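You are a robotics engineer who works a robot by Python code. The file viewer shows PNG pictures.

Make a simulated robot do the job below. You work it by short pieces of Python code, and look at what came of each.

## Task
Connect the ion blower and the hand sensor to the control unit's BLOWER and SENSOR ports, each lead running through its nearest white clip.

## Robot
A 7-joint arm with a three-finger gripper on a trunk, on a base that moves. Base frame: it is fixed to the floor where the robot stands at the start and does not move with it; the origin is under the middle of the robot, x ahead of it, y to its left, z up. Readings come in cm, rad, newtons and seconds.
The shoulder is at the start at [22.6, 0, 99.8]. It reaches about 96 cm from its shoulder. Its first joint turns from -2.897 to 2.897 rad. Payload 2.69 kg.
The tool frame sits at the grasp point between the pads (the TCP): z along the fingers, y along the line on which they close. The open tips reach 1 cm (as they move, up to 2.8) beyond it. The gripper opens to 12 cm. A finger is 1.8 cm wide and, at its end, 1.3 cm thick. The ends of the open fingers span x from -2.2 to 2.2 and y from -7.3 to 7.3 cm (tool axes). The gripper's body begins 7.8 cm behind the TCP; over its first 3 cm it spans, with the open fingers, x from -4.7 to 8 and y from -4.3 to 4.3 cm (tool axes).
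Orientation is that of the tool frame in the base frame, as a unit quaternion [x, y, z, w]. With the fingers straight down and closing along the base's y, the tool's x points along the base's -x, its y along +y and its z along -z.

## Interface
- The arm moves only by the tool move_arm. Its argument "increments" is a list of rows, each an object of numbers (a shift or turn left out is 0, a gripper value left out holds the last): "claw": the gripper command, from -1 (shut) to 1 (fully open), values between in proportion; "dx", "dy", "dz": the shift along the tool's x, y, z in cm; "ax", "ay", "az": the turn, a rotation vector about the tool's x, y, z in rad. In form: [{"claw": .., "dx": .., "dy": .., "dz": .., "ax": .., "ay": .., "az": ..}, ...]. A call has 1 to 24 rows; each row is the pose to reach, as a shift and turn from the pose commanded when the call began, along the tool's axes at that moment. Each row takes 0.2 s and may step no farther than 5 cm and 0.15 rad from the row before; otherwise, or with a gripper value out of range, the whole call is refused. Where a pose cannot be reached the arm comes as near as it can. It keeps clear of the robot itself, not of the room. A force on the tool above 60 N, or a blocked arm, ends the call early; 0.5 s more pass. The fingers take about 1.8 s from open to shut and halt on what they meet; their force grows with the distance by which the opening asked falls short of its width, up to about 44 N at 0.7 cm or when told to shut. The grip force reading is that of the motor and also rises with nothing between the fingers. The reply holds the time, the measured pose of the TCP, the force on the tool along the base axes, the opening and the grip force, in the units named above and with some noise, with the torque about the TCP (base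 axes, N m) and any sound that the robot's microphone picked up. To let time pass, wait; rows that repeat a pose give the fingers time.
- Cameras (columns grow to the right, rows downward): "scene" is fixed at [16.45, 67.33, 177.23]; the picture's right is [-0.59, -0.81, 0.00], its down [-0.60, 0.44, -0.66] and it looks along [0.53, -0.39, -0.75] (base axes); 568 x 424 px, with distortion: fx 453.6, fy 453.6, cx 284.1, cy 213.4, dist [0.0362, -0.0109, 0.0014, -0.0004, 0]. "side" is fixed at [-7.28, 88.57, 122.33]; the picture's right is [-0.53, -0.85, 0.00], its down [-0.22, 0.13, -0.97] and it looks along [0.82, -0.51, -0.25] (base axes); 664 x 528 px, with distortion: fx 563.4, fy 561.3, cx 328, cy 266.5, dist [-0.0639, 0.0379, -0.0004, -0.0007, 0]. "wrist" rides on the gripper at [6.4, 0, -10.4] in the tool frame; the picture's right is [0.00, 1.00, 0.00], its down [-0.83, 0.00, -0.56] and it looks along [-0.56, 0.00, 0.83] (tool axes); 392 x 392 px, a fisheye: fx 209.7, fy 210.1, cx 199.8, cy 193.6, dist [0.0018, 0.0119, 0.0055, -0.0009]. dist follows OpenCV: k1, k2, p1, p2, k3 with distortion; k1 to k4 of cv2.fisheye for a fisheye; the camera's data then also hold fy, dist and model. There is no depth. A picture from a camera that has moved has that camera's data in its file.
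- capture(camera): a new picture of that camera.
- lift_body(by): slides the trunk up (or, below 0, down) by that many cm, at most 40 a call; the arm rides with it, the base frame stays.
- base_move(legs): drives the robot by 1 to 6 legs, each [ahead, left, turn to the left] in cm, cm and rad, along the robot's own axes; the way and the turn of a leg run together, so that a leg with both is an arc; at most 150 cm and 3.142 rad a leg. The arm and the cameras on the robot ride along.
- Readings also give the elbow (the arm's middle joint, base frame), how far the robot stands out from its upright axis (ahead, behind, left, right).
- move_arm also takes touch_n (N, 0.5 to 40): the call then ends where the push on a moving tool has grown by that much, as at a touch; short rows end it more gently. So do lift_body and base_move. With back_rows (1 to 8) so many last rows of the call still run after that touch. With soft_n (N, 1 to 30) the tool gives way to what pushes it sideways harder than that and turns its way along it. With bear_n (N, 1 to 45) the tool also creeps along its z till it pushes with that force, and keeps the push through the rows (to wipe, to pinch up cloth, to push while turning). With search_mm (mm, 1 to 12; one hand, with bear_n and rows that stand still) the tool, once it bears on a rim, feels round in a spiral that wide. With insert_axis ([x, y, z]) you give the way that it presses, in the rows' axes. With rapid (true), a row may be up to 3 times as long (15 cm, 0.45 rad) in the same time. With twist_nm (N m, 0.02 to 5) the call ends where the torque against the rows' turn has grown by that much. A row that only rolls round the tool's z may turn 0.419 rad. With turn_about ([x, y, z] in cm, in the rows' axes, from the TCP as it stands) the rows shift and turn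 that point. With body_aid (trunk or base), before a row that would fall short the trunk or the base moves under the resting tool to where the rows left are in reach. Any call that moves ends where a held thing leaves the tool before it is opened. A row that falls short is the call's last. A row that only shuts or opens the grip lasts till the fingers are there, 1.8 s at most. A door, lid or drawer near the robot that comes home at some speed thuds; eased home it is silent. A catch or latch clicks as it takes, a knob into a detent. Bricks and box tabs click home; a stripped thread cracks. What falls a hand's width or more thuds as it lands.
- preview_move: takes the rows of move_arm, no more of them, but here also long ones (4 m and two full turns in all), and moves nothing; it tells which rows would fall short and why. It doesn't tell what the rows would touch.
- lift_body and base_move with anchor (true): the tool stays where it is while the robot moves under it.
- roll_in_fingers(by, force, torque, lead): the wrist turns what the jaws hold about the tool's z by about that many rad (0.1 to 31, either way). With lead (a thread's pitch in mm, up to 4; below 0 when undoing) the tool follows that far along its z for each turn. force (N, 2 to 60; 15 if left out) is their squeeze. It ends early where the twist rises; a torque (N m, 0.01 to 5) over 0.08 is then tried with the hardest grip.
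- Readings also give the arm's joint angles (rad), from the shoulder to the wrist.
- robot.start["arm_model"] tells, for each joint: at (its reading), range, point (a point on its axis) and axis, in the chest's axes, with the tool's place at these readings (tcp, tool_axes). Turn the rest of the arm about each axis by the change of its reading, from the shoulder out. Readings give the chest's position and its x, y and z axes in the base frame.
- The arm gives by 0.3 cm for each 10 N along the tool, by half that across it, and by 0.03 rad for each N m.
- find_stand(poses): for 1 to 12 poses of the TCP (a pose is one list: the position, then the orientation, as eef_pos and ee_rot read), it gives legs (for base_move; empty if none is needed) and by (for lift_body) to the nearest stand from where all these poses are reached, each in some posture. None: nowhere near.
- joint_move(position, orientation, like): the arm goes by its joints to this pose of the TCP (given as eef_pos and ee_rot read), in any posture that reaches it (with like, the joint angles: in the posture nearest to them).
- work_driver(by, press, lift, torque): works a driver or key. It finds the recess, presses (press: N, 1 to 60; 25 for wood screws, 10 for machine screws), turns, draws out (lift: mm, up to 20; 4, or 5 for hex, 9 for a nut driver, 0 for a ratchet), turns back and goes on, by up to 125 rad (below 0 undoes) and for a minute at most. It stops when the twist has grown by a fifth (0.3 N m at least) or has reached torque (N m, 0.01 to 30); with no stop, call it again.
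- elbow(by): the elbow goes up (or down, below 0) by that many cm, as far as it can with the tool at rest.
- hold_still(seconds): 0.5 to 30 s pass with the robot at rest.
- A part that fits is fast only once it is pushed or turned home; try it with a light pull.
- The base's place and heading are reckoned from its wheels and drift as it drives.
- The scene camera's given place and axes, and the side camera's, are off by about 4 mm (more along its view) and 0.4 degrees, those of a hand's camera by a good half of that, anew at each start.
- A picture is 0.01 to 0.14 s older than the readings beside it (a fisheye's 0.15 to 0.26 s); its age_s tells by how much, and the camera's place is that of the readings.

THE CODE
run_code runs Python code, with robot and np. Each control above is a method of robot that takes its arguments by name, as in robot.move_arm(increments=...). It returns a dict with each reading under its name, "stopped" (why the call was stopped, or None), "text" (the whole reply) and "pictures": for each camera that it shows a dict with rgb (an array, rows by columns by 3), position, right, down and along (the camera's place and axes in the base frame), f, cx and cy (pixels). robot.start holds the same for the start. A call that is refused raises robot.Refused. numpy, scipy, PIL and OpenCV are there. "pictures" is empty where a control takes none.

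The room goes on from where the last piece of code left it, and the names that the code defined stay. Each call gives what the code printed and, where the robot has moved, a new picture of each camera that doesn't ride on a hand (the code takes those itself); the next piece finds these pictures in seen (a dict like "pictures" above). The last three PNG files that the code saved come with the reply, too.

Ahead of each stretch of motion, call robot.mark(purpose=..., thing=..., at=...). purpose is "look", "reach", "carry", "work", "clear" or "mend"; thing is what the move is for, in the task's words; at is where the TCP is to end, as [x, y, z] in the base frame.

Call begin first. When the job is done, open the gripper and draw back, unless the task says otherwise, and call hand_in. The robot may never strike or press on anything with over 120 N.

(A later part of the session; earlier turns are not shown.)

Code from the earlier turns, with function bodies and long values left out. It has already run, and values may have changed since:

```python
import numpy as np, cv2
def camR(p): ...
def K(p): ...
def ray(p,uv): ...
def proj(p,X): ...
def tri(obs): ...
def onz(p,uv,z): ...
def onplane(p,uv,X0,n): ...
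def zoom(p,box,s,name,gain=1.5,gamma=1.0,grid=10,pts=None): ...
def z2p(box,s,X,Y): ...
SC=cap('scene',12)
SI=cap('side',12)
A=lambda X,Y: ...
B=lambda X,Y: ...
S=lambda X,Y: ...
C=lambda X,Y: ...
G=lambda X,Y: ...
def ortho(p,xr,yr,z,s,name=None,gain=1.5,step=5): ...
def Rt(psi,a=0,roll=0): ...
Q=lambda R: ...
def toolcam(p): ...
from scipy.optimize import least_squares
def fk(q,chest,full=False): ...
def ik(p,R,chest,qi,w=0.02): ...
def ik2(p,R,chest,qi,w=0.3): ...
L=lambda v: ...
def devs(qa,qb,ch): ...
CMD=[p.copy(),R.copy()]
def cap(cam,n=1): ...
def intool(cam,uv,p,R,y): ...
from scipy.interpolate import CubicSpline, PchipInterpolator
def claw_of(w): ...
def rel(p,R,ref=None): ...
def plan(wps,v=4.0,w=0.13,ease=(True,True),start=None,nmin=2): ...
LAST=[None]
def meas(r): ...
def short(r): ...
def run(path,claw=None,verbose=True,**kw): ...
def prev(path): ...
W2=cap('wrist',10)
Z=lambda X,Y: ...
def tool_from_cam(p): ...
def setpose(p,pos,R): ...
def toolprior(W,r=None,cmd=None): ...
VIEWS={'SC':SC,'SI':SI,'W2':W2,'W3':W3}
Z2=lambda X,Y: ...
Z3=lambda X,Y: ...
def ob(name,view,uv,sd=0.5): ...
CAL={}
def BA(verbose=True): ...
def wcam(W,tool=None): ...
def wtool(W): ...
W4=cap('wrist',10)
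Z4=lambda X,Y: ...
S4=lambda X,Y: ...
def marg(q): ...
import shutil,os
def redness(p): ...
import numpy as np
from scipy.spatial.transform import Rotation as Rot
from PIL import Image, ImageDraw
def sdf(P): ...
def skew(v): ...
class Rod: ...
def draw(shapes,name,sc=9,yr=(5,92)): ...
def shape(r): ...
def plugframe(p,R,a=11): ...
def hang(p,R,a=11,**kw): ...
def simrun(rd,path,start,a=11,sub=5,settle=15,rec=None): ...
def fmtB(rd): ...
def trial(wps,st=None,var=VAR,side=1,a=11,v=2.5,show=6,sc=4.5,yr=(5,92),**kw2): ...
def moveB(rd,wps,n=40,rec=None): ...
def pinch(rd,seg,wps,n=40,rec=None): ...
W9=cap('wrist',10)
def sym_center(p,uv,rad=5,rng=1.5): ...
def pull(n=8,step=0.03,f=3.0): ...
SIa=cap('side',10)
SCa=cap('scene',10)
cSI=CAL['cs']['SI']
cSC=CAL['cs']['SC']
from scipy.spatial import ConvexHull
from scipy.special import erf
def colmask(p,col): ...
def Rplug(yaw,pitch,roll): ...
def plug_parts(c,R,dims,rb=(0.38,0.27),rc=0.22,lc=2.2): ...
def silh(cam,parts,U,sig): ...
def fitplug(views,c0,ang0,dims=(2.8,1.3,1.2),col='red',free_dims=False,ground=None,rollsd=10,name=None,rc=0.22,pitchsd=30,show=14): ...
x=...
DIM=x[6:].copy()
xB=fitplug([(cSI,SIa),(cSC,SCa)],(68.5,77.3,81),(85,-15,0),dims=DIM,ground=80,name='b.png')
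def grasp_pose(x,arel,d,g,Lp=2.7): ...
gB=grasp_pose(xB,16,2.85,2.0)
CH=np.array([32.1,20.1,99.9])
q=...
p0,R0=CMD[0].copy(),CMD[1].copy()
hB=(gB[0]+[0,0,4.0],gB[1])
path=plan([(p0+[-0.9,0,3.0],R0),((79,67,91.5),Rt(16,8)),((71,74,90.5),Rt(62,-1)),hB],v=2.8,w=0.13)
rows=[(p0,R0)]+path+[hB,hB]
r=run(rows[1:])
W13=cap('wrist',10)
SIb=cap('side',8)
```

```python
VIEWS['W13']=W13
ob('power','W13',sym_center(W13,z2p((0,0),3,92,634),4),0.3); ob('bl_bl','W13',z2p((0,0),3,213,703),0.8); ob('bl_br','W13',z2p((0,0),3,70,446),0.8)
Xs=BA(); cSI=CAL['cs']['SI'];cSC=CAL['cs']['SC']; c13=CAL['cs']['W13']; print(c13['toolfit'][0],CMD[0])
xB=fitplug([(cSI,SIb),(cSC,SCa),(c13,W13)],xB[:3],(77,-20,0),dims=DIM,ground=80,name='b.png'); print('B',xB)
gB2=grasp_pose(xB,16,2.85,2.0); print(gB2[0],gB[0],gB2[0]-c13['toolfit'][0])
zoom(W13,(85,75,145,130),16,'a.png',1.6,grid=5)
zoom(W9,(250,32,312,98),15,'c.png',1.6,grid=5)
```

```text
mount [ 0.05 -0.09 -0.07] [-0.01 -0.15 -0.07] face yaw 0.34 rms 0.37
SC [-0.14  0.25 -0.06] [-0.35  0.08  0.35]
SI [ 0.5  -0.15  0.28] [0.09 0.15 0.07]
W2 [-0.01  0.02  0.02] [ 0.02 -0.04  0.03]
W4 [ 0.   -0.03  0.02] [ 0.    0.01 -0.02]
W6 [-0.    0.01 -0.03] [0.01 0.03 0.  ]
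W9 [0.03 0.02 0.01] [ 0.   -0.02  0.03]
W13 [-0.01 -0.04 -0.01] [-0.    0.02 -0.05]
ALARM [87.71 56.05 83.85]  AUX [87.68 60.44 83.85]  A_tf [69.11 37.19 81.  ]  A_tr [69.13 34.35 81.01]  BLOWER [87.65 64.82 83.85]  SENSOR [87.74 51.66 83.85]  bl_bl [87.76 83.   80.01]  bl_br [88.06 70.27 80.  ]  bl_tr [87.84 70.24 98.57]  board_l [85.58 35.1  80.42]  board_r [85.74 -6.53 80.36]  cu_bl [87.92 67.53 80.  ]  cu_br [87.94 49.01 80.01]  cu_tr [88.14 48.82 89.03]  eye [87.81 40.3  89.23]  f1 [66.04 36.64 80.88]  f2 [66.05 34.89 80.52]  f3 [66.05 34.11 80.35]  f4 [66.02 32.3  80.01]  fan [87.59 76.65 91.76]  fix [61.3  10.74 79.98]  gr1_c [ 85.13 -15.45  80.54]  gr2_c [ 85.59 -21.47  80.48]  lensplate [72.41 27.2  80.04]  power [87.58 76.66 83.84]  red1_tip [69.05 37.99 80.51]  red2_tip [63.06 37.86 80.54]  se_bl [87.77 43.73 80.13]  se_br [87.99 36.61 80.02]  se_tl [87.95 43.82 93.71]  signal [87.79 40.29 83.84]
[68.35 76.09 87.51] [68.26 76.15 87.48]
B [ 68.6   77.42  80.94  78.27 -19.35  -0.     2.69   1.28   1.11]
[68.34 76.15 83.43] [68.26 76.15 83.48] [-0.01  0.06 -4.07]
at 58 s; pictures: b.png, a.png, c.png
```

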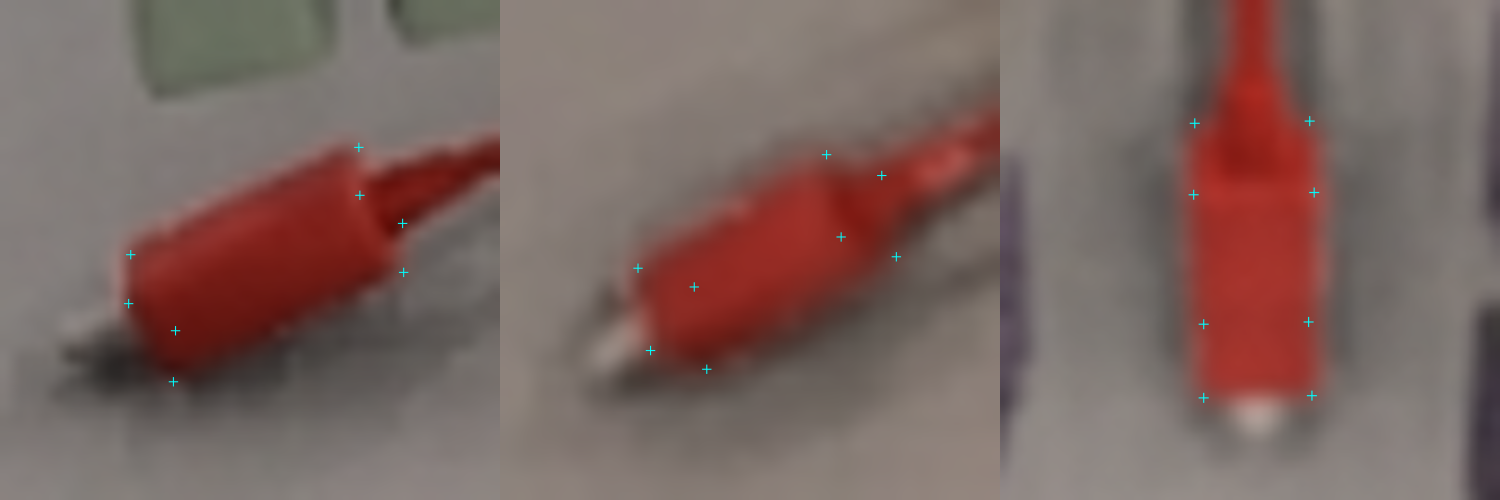

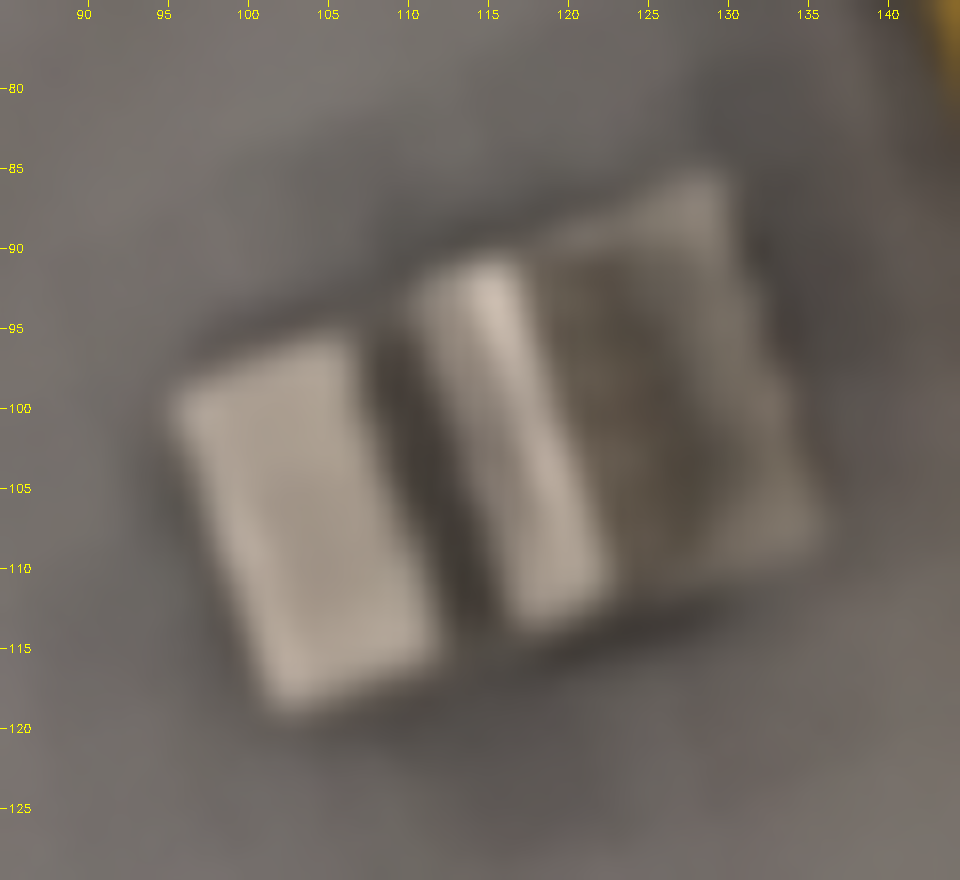

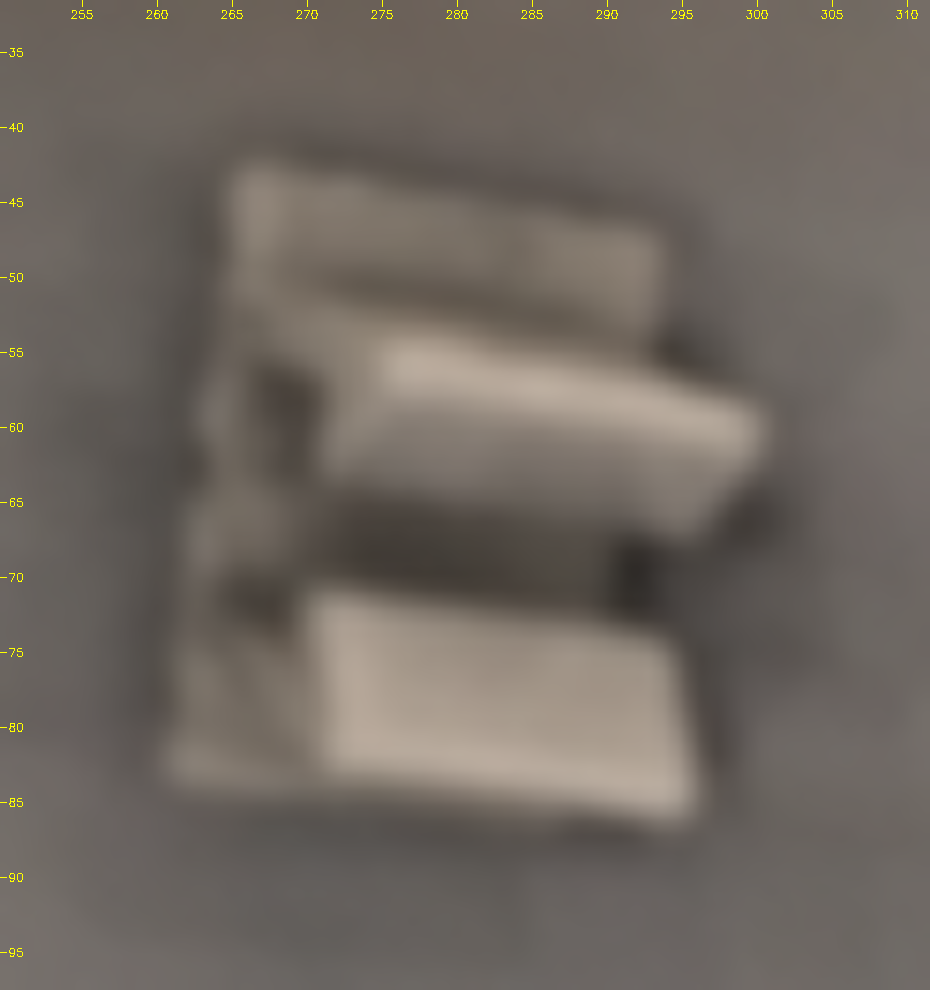

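```python
c9=CAL['cs']['W9']
a13=lambda X,Y:z2p((85,75),16,X,Y); a9=lambda X,Y:z2p((250,32),15,X,Y)
CL={}
for n,u,v in [('far_top-',(172,398),(330,772)),('far_top+',(275,718),(700,828)),('far_neck-',(350,328),(305,590)),('far_neck+',(445,665),(678,635)),('near_neck-',(412,283),(325,478)),('near_neck+',(515,637),(700,545)),('near_top-',(512,248),(390,335)),('near_top+',(615,600),(772,405)),('base-',(722,172),(232,160)),('base+',(830,548),(665,228))]:
    CL[n],e=tri([(c13,a13(*u)),(c9,a9(*v))]); print(n,CL[n],e)
g=(CMD[0]+gB2[0]-c13['toolfit'][0],Rplug(77.8,-19.5,0)@Rt(0,16))
path=plan([g],v=1.6)
r=run(path+[g,g],claw=[claw_of(3.6)]*(len(path)-1)+[claw_of(2.6),claw_of(2.6),-1])
W14=cap('wrist',8); toolprior(W14,r,CMD); SIc=cap('side',8)
zoom(W14,(170,140,235,225),11,'b.png',2.2,grid=5)
zoom(SIc,(85,390,145,445),16,'a.png',1.9,grid=5)
```

```text
far_top- [75.68 69.2  81.91] [array([-0.5,  0.6]), array([-0.4, -0.8])]
far_top+ [75.67 71.01 81.97] [array([-0.5,  0.6]), array([-0.4, -0.9])]
far_neck- [74.95 69.18 81.19] [array([-0.8,  0.9]), array([-0.7, -1.3])]
far_neck+ [74.94 71.07 81.25] [array([-0.3,  0.3]), array([-0.2, -0.5])]
near_neck- [74.38 69.1  81.53] [array([-0.6,  0.8]), array([-0.6, -1.1])]
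near_neck+ [74.47 71.05 81.33] [array([-0.3,  0.4]), array([-0.3, -0.5])]
near_top- [73.64 69.15 81.95] [array([-0.7,  0.9]), array([-0.7, -1.2])]
near_top+ [73.68 71.03 81.83] [array([-0.4,  0.5]), array([-0.4, -0.7])]
base- [73.08 68.97 79.97] [array([-0.5,  0.6]), array([-0.5, -0.8])]
base+ [73.06 71.18 80.02] [array([-0.3,  0.4]), array([-0.3, -0.5])]
t 60.3 pos [68.27, 76.18, 83.54] F [0.0, 0.1, -1.1] T [-0.01, -0.01, 0.01] w 1.35 gf 44.2 q [-1.726, 1.649, 1.484, 1.189, -1.651, -1.73, -0.827] stopped: None
   > mean force: [-0.2, 0.02, -0.31]
   > joints allow a turn about the tool's z of: [3.84, -2.094]
   err to last row [ 0.01 -0.03  0.14] [-0.04  0.45  0.08]
at 60 s; pictures: scene, side, b.png, a.png
```

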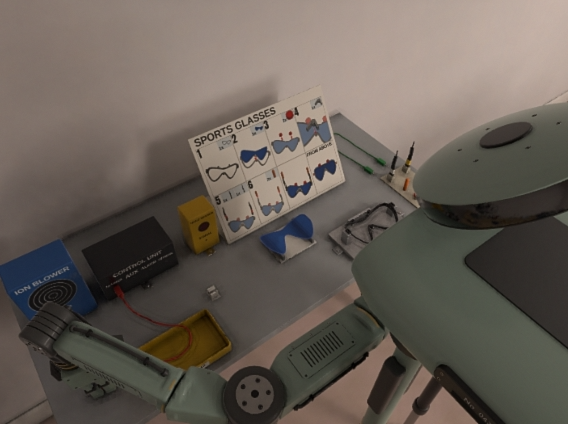

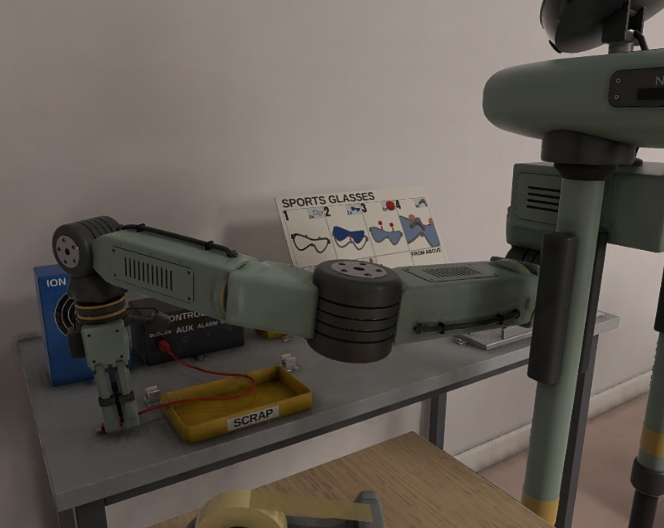

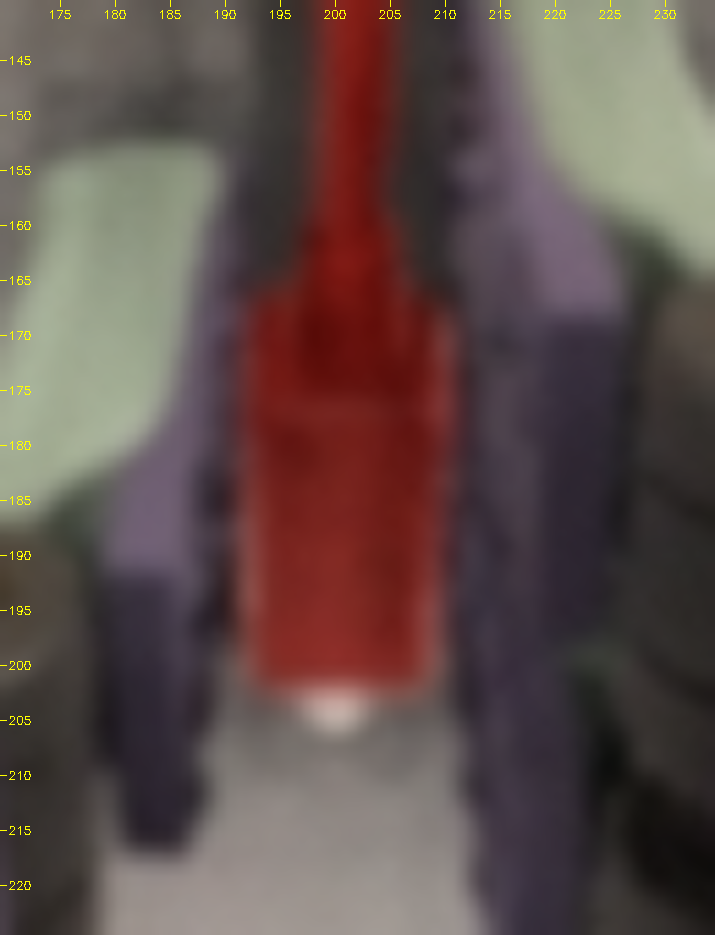

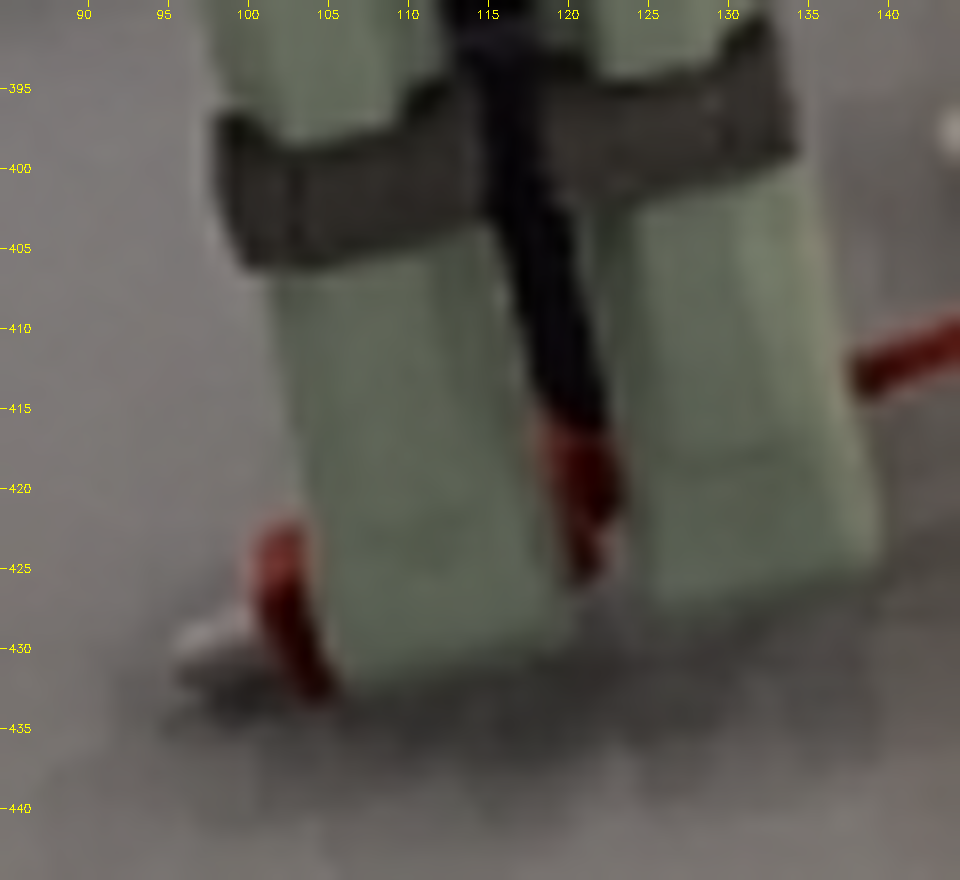

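```python
tp,tR=W14['tool']; tp=tp+0.5*(c13['toolfit'][0]-W13['tool'][0])
Rp=Rplug(*xB[3:6]); axB=tR.T@Rp[:,0]; tipB=tR.T@(xB[:3]+2.2*Rp[:,0]-tp); print('axis',axB,np.degrees(np.arctan2(axB[2],-axB[0])),'tip',tipB,proj(wtool(W14),tipB))
aB=16.0; fwB=np.array([-np.cos(np.radians(aB)),0,np.sin(np.radians(aB))]); upB=np.array([-np.sin(np.radians(aB)),0,-np.cos(np.radians(aB))])
print('fwd',tipB@fwB,'up',tipB@upB)
tipB[1]=onplane(wtool(W14),z2p((170,140),11,335,712),tipB+0.25*upB,upB)[1]; print(tipB)
R1=Rt(1.6,aB); portP=Xs['power']+[0,0,0.05]
pre=(portP-[0.8,0,0]-R1@tipB+[0,0.08,-0.07],R1); print(pre[0])
robot.mark(purpose="carry",thing="red lead's second plug to the ion blower's POWER port",at=L(pre[0]+[1.65,0,0]))
path=plan([((69.3,76.2,86.3),Rt(72,2)),((74.5,76.6,87.6),Rt(30,12)),(pre[0]-[2.5,0,-0.2],Rt(3,aB)),pre],v=2.0,w=0.12)
print(len(path))
r=run(path+[pre,pre])
W15=cap('wrist',10); toolprior(W15,r,CMD)
zoom(W15,(175,175,230,235),16,'a.png',2.4,0.9,grid=5,pts=[proj(wtool(W15),tipB),proj(wtool(W15),tipB+0.8*fwB)])
zoom(W15,(0,0,392,392),3,'b.png',1.4,grid=20)
```

```text
axis [-0.96  0.    0.27] 15.814608115086228 tip [-3.52 -0.06  3.06] [200.05 202.83]
fwd 4.230937571449525 up -1.9687362151327914
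[-3.52 -0.06  3.06]
[82.55 76.68 85.79]
15
t 63.8 pos [82.58, 76.65, 85.83] F [0.4, -0.3, -0.3] T [-0.01, -0.01, 0.02] w 1.35 gf 44.0 q [-1.531, 1.604, 1.37, 1.031, -1.62, -1.51, 0.471] stopped: None
   > mean force: [-0.02, 0.11, -0.18]
   > joints allow a turn about the tool's z of: [2.443, -3.491]
   err to last row [ 0.03 -0.03  0.04] [ 0.22 -0.1   0.17]
at 64 s; pictures: scene, side, a.png, b.png
```

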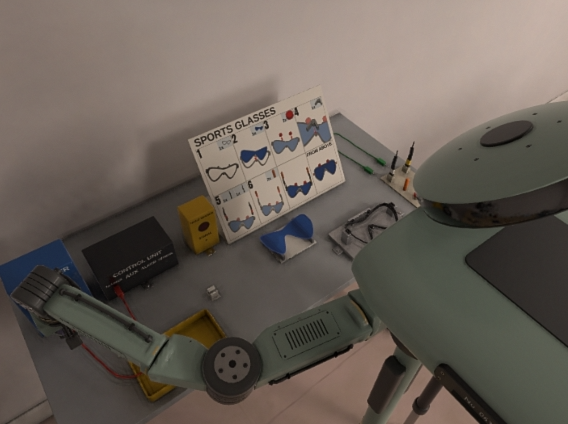

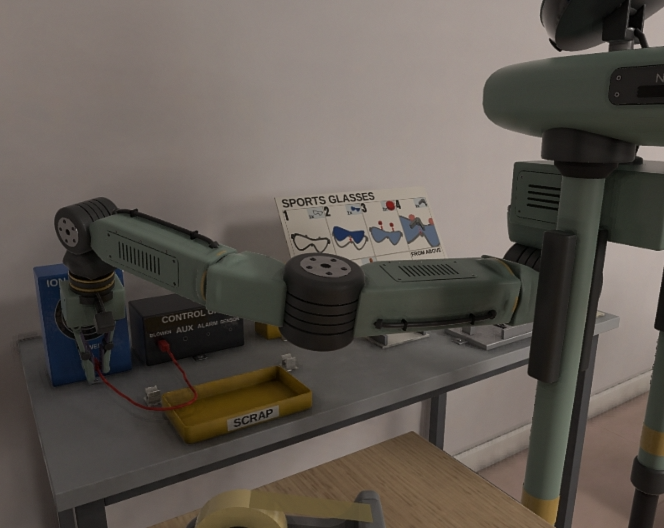

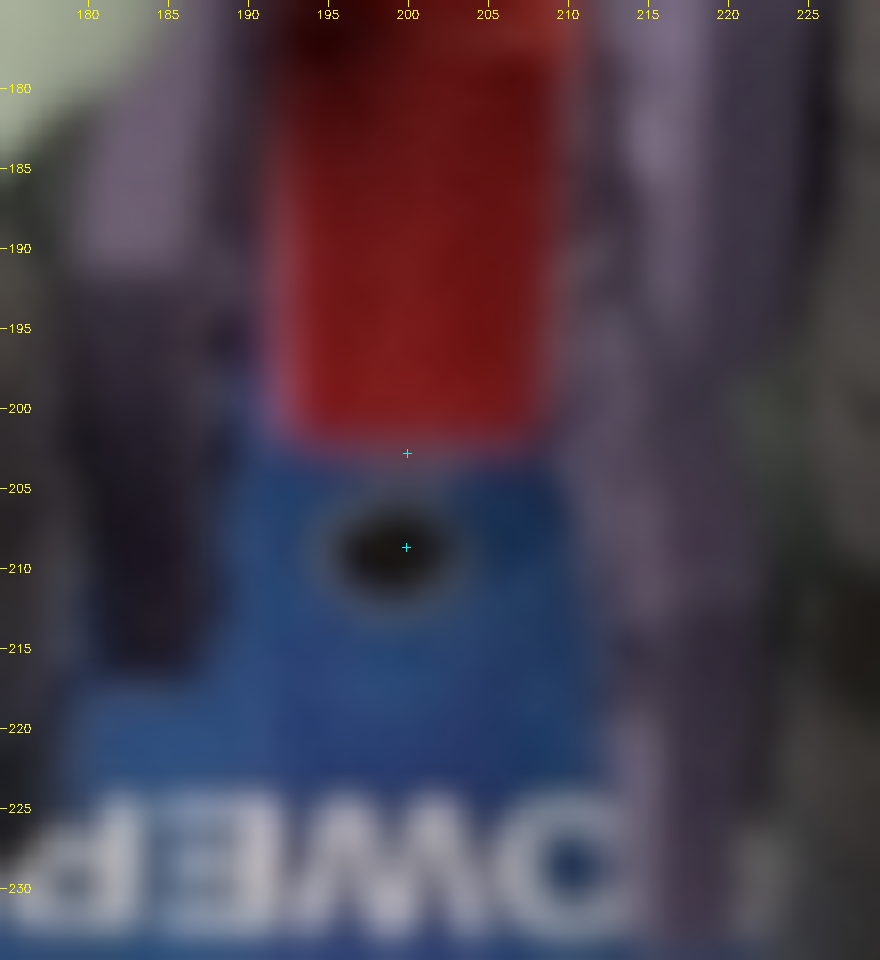

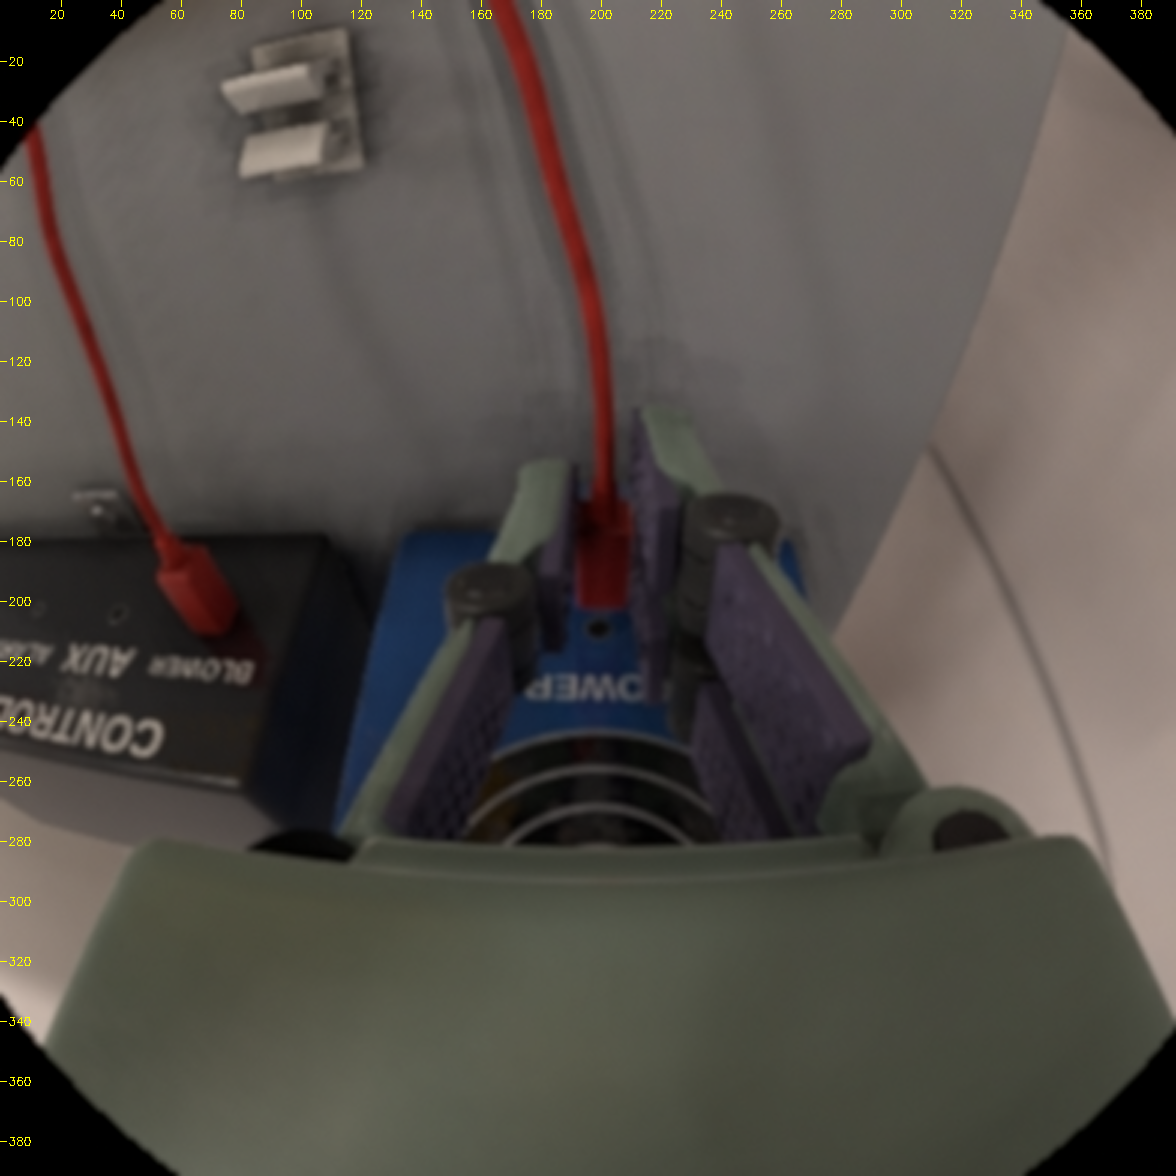

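```python
robot.mark(purpose="work",thing="red lead's second plug into the POWER port",at=L(pre[0]+[1.65,0,0]))
axis=CMD[1].T@np.array([1,-0.015,0]); axis/=np.linalg.norm(axis)
r=robot.move_arm(increments=[dict(claw=-1.0)]*3,bear_n=15,search_mm=3,insert_axis=L(axis)); LAST[0]=r; short(r)
W16=cap('wrist',8); toolprior(W16,r)
zoom(W16,(175,155,230,235),12,'a.png',2.4,0.9,grid=5)
```

```text
t 67.4 pos [84.17, 76.61, 85.94] F [-2.6, 0.6, 1.9] T [0.02, -0.06, -0.01] w 1.35 gf 43.7 q [-1.447, 1.614, 1.365, 0.908, -1.618, -1.552, 0.503] stopped: stopped in row 3: it sank and bears again, or is held from two sides; the commanded pose is now the measured one
   > mean force: [-6.52, -0.7, 0.99]
   > joints allow a turn about the tool's z of: [2.443, -3.491]
   > the tool went since the first touch: [0.73, 0.03, 0.1]
   > heard: snap
   > stopped in row 3: it sank and bears again, or is held from two sides; the commanded pose is now the measured one
at 67 s; pictures: scene, side, a.png
```

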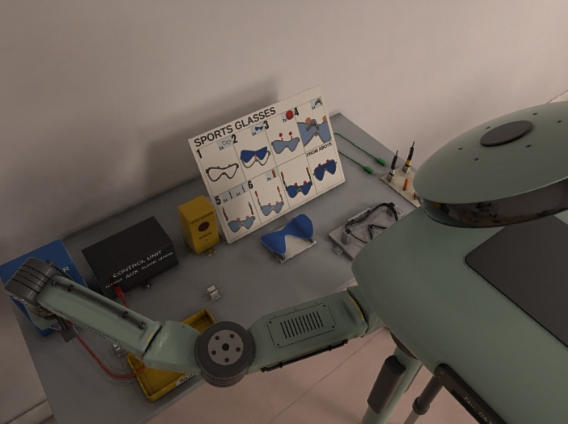

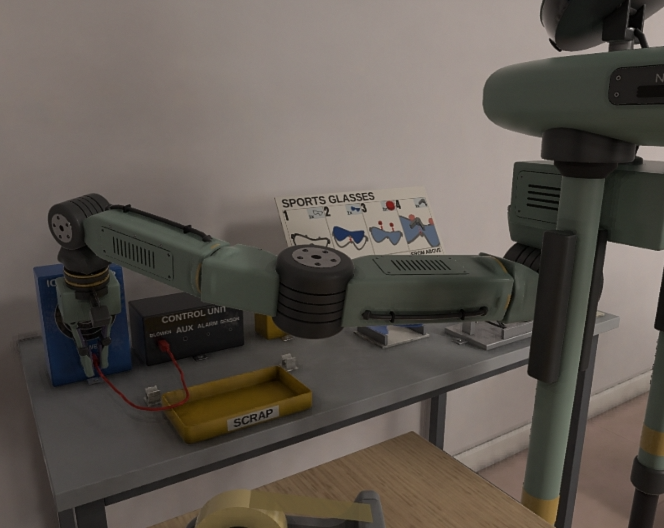

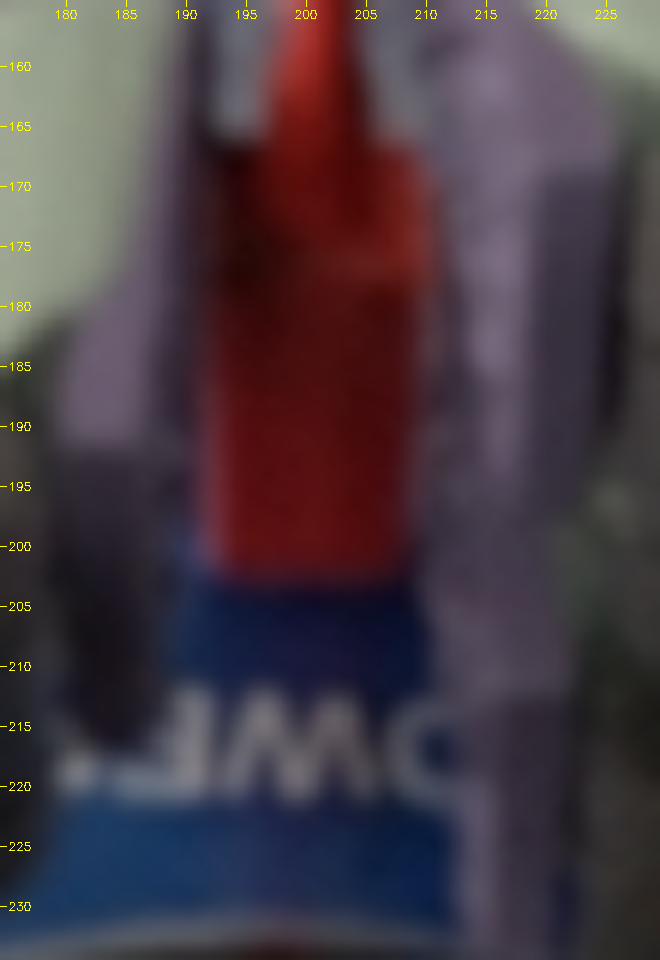

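```python
CMD[0],CMD[1]=W16['tool']; print(CMD[0])
r=pull(n=10,f=3.5)
W17=cap('wrist',8); toolprior(W17,r); print(W17['tool'][0]); CMD[0],CMD[1]=W17['tool']
zoom(W17,(175,155,230,235),12,'a.png',2.4,0.9,grid=5)
SId=cap('side',8);SCd=cap('scene',8)
zoom(SId,(80,330,220,430),9,'b.png',1.9,grid=10)
zoom(SCd,(50,280,170,400),9,'c.png',1.9,grid=10)
```

```text
[84.17 76.62 85.87]
t 69.6 pos [84.16, 76.61, 85.92] F [0.5, -0.2, 0.4] T [-0.04, -0.04, 0.0] w 1.35 gf 43.5 q [-1.449, 1.611, 1.363, 0.915, -1.618, -1.548, 0.501] stopped: stopped in row 8: the force on the tool changed by as much as was asked; the commanded pose now lies on the row's line, as far along as the tool got
   > joints allow a turn about the tool's z of: [2.443, -3.491]
   > stopped in row 8: the force on the tool changed by as much as was asked; the commanded pose now lies on the row's line, as far along as the tool got
[84.14 76.6  85.93]
at 70 s; pictures: scene, side, a.png, b.png, c.png
```

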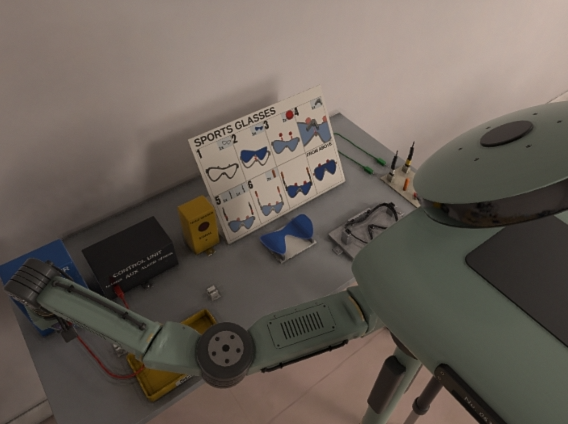

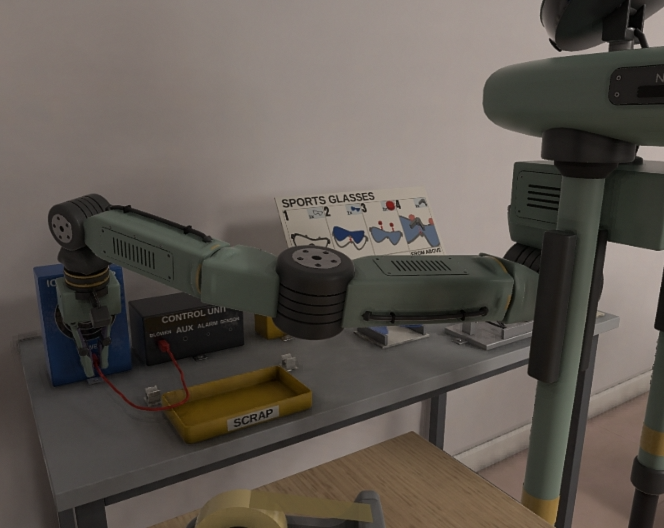

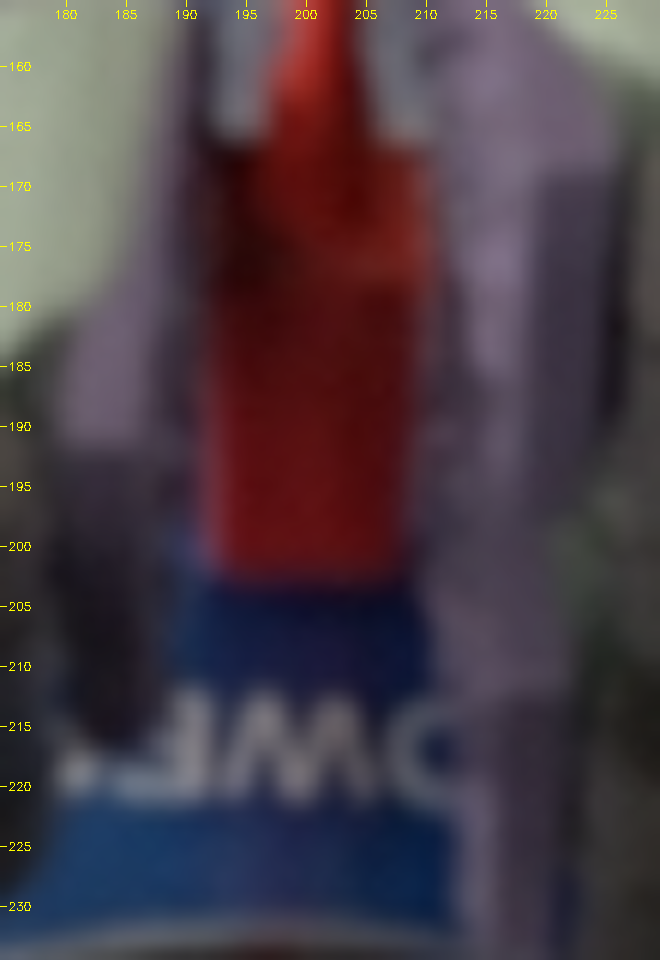

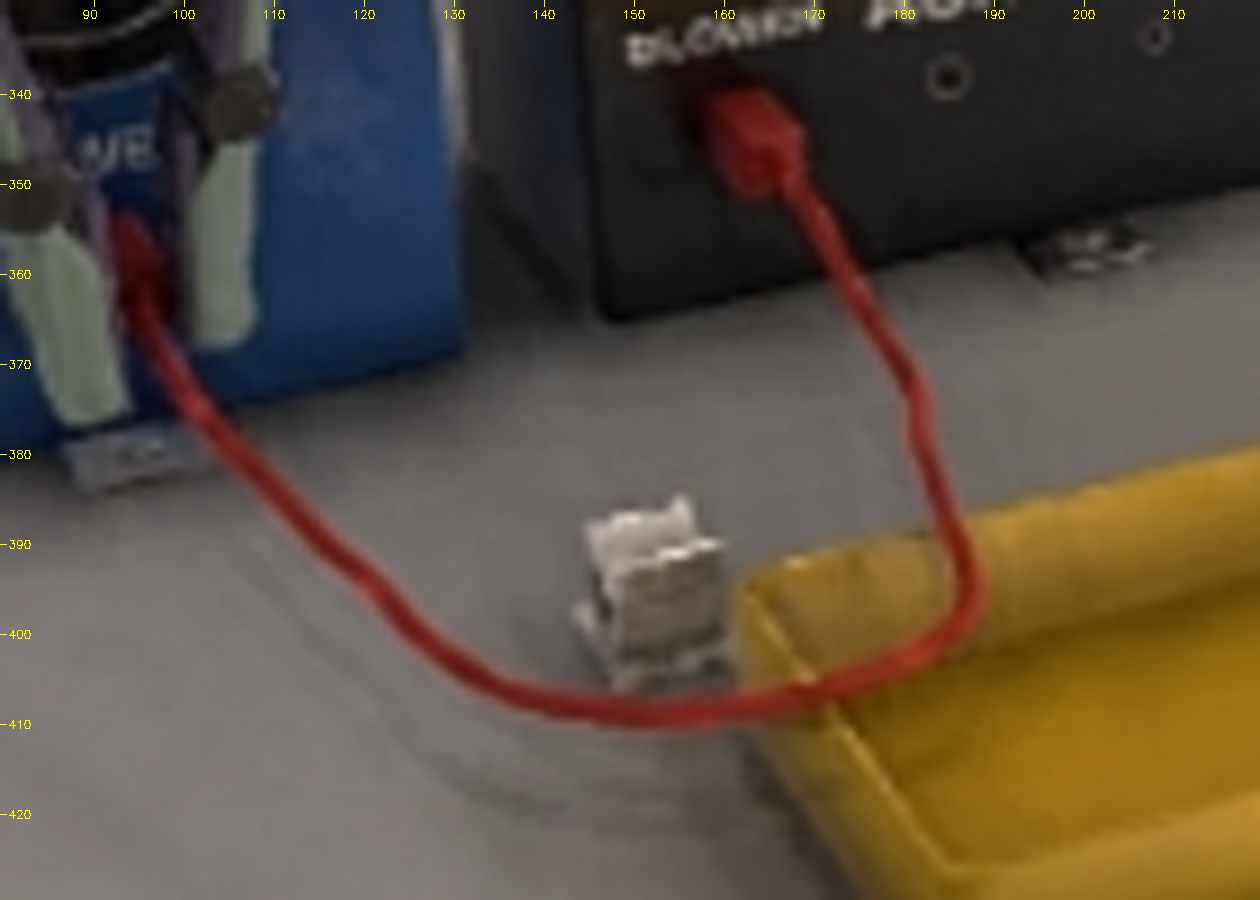

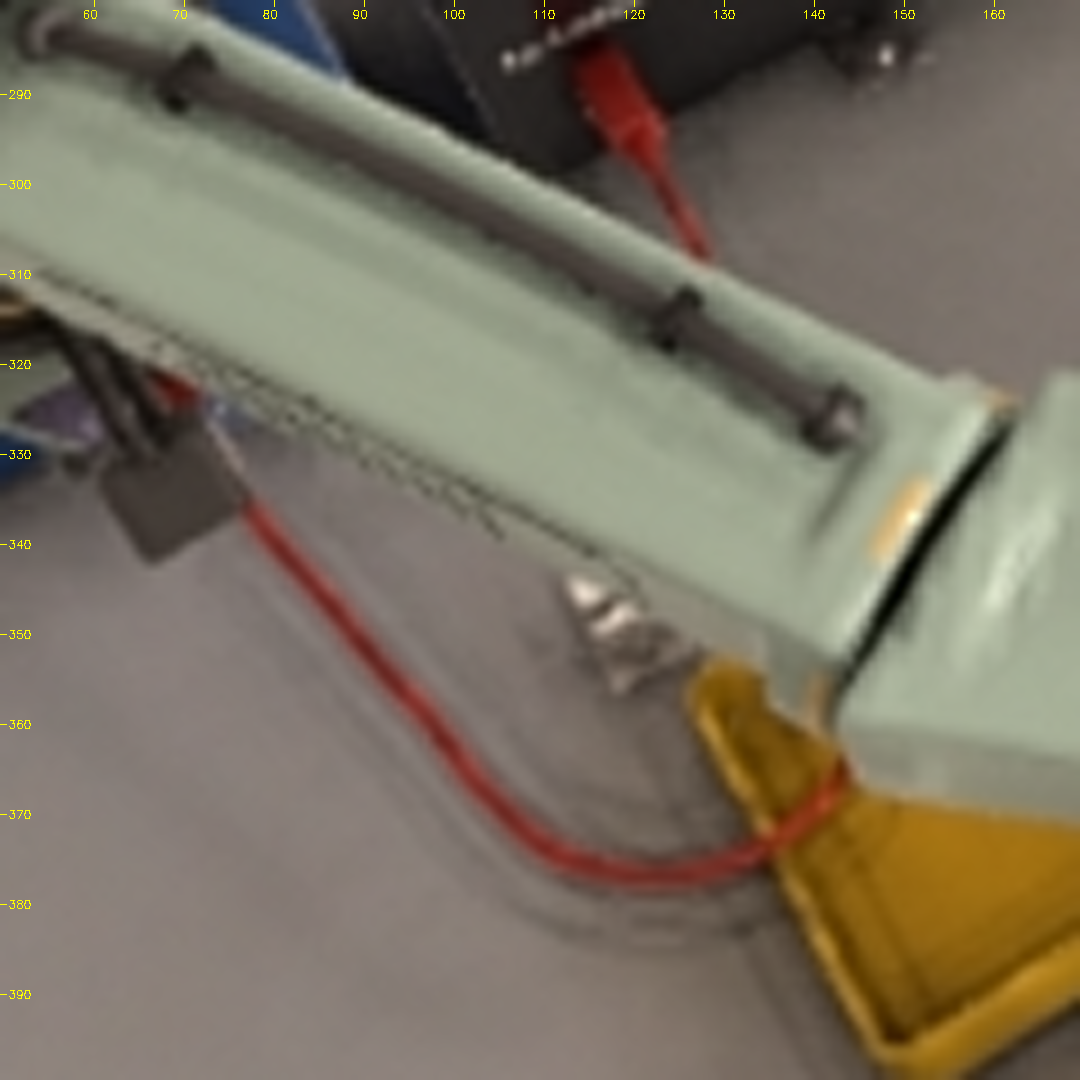

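```python
from scipy.interpolate import splev, splrep, make_lsq_spline, BSpline
from scipy.spatial import cKDTree
def cablemask(p,col):
    im=p['rgb'].astype(np.float32)
    if col=='red': m=(im[...,0]-im[...,1]-1.0*np.maximum(im[...,1]-im[...,2],0))/(im.sum(-1)+20)
    else: m=(im[...,1]-np.maximum(im[...,0],im[...,2]))/(im.sum(-1)+20)
    return m
def ridge(p,col,sig,thr):
    from scipy.ndimage import gaussian_filter as gf
    m=np.clip(cablemask(p,col),0,None); g=lambda a,b:gf(m,sig,order=(b,a))
    gx,gy,gxx,gxy,gyy=g(1,0),g(0,1),g(2,0),g(1,1),g(0,2); ms=g(0,0)
    th=0.5*np.arctan2(2*gxy,gxx-gyy)+np.pi/2; nx,ny=np.cos(th),np.sin(th); lam=gxx*nx*nx+2*gxy*nx*ny+gyy*ny*ny
    t=-(gx*nx+gy*ny)/np.minimum(lam,-1e-9); k=(lam*sig**2<-thr*0.25)&(ms>thr)&(np.abs(t*nx)<.55)&(np.abs(t*ny)<.55)
    yy,xx=np.nonzero(k); return np.c_[xx+(t*nx)[k],yy+(t*ny)[k]]
def trace(views,init,col='red',nc=16,ends=None,gates=(14,8,4,2.5),name=None,thr=None,zprior=0.02,smooth=1.0):
    init=np.array(init,float); s=np.r_[0,np.cumsum(np.linalg.norm(np.diff(init,axis=0),axis=1))]; s/=s[-1]
    kn=np.r_[[0]*3,np.linspace(0,1,nc-2),[1]*3]; t=np.linspace(0,1,400); Bm=BSpline.design_matrix(t,kn,3).toarray()
    C_=np.linalg.lstsq(Bm,CubicSpline(s,init)(t),rcond=None)[0]; C0=C_.copy()
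    thr=thr or (0.07 if col=='red' else 0.045)
    rid=[ridge(pic,col,2.2 if cam['model']=='fisheye' else 1.1,thr) for cam,pic in views]
    for gate in gates:
        for it in range(3):
            X_=Bm@C_; A_=[];b_=[]
            for (cam,pic),rp in zip(views,rid):
                if len(rp)==0: continue
                uv=proj(cam,X_); d,i=cKDTree(uv).query(rp); k=(d<gate*(2 if cam['model']=='fisheye' else 1))&(i>3)&(i<396); i=i[k]
                J=np.stack([(proj(cam,X_+e*1e-3)-uv)/1e-3 for e in np.eye(3)],2); tg=np.gradient(uv,axis=0); nr=np.c_[-tg[:,1],tg[:,0]]/np.linalg.norm(tg,axis=1)[:,None]
                w=(0.5 if cam['model']=='fisheye' else 1)/np.sqrt(1+(d[k]/(gate/3))**2)
                A_.append(w[:,None]*(Bm[i][:,:,None]*np.einsum('nk,nkj->nj',nr[i],J[i])[:,None,:]).reshape(len(i),nc*3)); b_.append(w*((rp[k]-uv[i])*nr[i]).sum(1))
            D=np.diff(Bm[::10],3,axis=0)*25*smooth; DD=np.kron(D,np.eye(3)); A_.append(DD);b_.append(-DD@C_.ravel())
            A_.append(np.eye(nc*3)*0.6);b_.append(np.zeros(nc*3)); A_.append(np.eye(nc*3)*zprior);b_.append(zprior*(C0-C_).ravel())
            for j in (0,nc-1): E=np.zeros((3,nc*3));E[:,3*j:3*j+3]=np.eye(3)*(20 if ends else 1);A_.append(E);b_.append((20 if ends else 1)*(C0[j]-C_[j]))
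            C_=C_+np.linalg.lstsq(np.vstack(A_),np.concatenate(b_),rcond=None)[0].reshape(-1,3)
    X_=Bm@C_; s=np.r_[0,np.cumsum(np.linalg.norm(np.diff(X_,axis=0),axis=1))]; ss=np.arange(0,s[-1],0.25); X_=np.c_[[np.interp(ss,s,X_[:,k]) for k in range(3)]].T
    if name:
        ims=[]
        for cam,pic in views:
            uv=proj(cam,X_[::4]); H_,W_=pic['rgb'].shape[:2]; lo=np.clip(uv.min(0)-8,0,None).astype(int); hi=np.minimum(uv.max(0)+8,[W_,H_]).astype(int); sc=max(1,int(650/max(hi-lo)))
            zoom(pic,(lo[0],lo[1],hi[0],hi[1]),sc,'t.png',1.8,grid=0,pts=uv); im=np.array(Image.open('t.png')); os.remove('t.png'); pad=np.zeros((700,im.shape[1]+4,3),np.uint8); pad[:im.shape[0],:im.shape[1]]=im[:700]; ims.append(pad)
        Image.fromarray(np.hstack(ims)).save(name)
    return X_
init=[(84.9,76.65,83.85),(79,76.6,83),(73,75.5,82.5),(68.5,73,82.5),(67.3,69.8,83.2),(69,66,83.3),(73,64.8,83.3),(79,64.3,83.3),(84.9,64.8,83.85)]
LOOP=trace([(cSI,SId),(cSC,SCd),(wcam(W17),W17)],init,ends=True,name='a.png')
for i in range(0,len(LOOP),8): print(i*0.25,LOOP[i])
zoom(W15,(68,2,128,66),15,'c.png',1.7,grid=5)
```

```text
0.0 [84.9  76.62 83.85]
2.0 [82.91 76.56 83.65]
4.0 [80.93 76.38 83.44]
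6.0 [78.97 76.06 83.24]
8.0 [77.02 75.66 83.05]
10.0 [75.06 75.27 82.88]
12.0 [73.1  74.9  82.74]
14.0 [71.14 74.51 82.66]
16.0 [69.23 73.94 82.64]
18.0 [67.52 72.93 82.72]
20.0 [66.27 71.39 82.86]
22.0 [65.79 69.47 82.96]
24.0 [66.47 67.63 82.9 ]
26.0 [68.13 66.57 82.74]
28.0 [70.06 66.07 82.68]
30.0 [72.03 65.73 82.73]
32.0 [74.   65.37 82.84]
34.0 [75.97 65.08 82.97]
36.0 [77.96 64.92 83.11]
38.0 [79.94 64.83 83.36]
40.0 [81.91 64.76 83.73]
42.0 [83.89 64.75 83.96]
at 70 s; pictures: a.png, c.png
```

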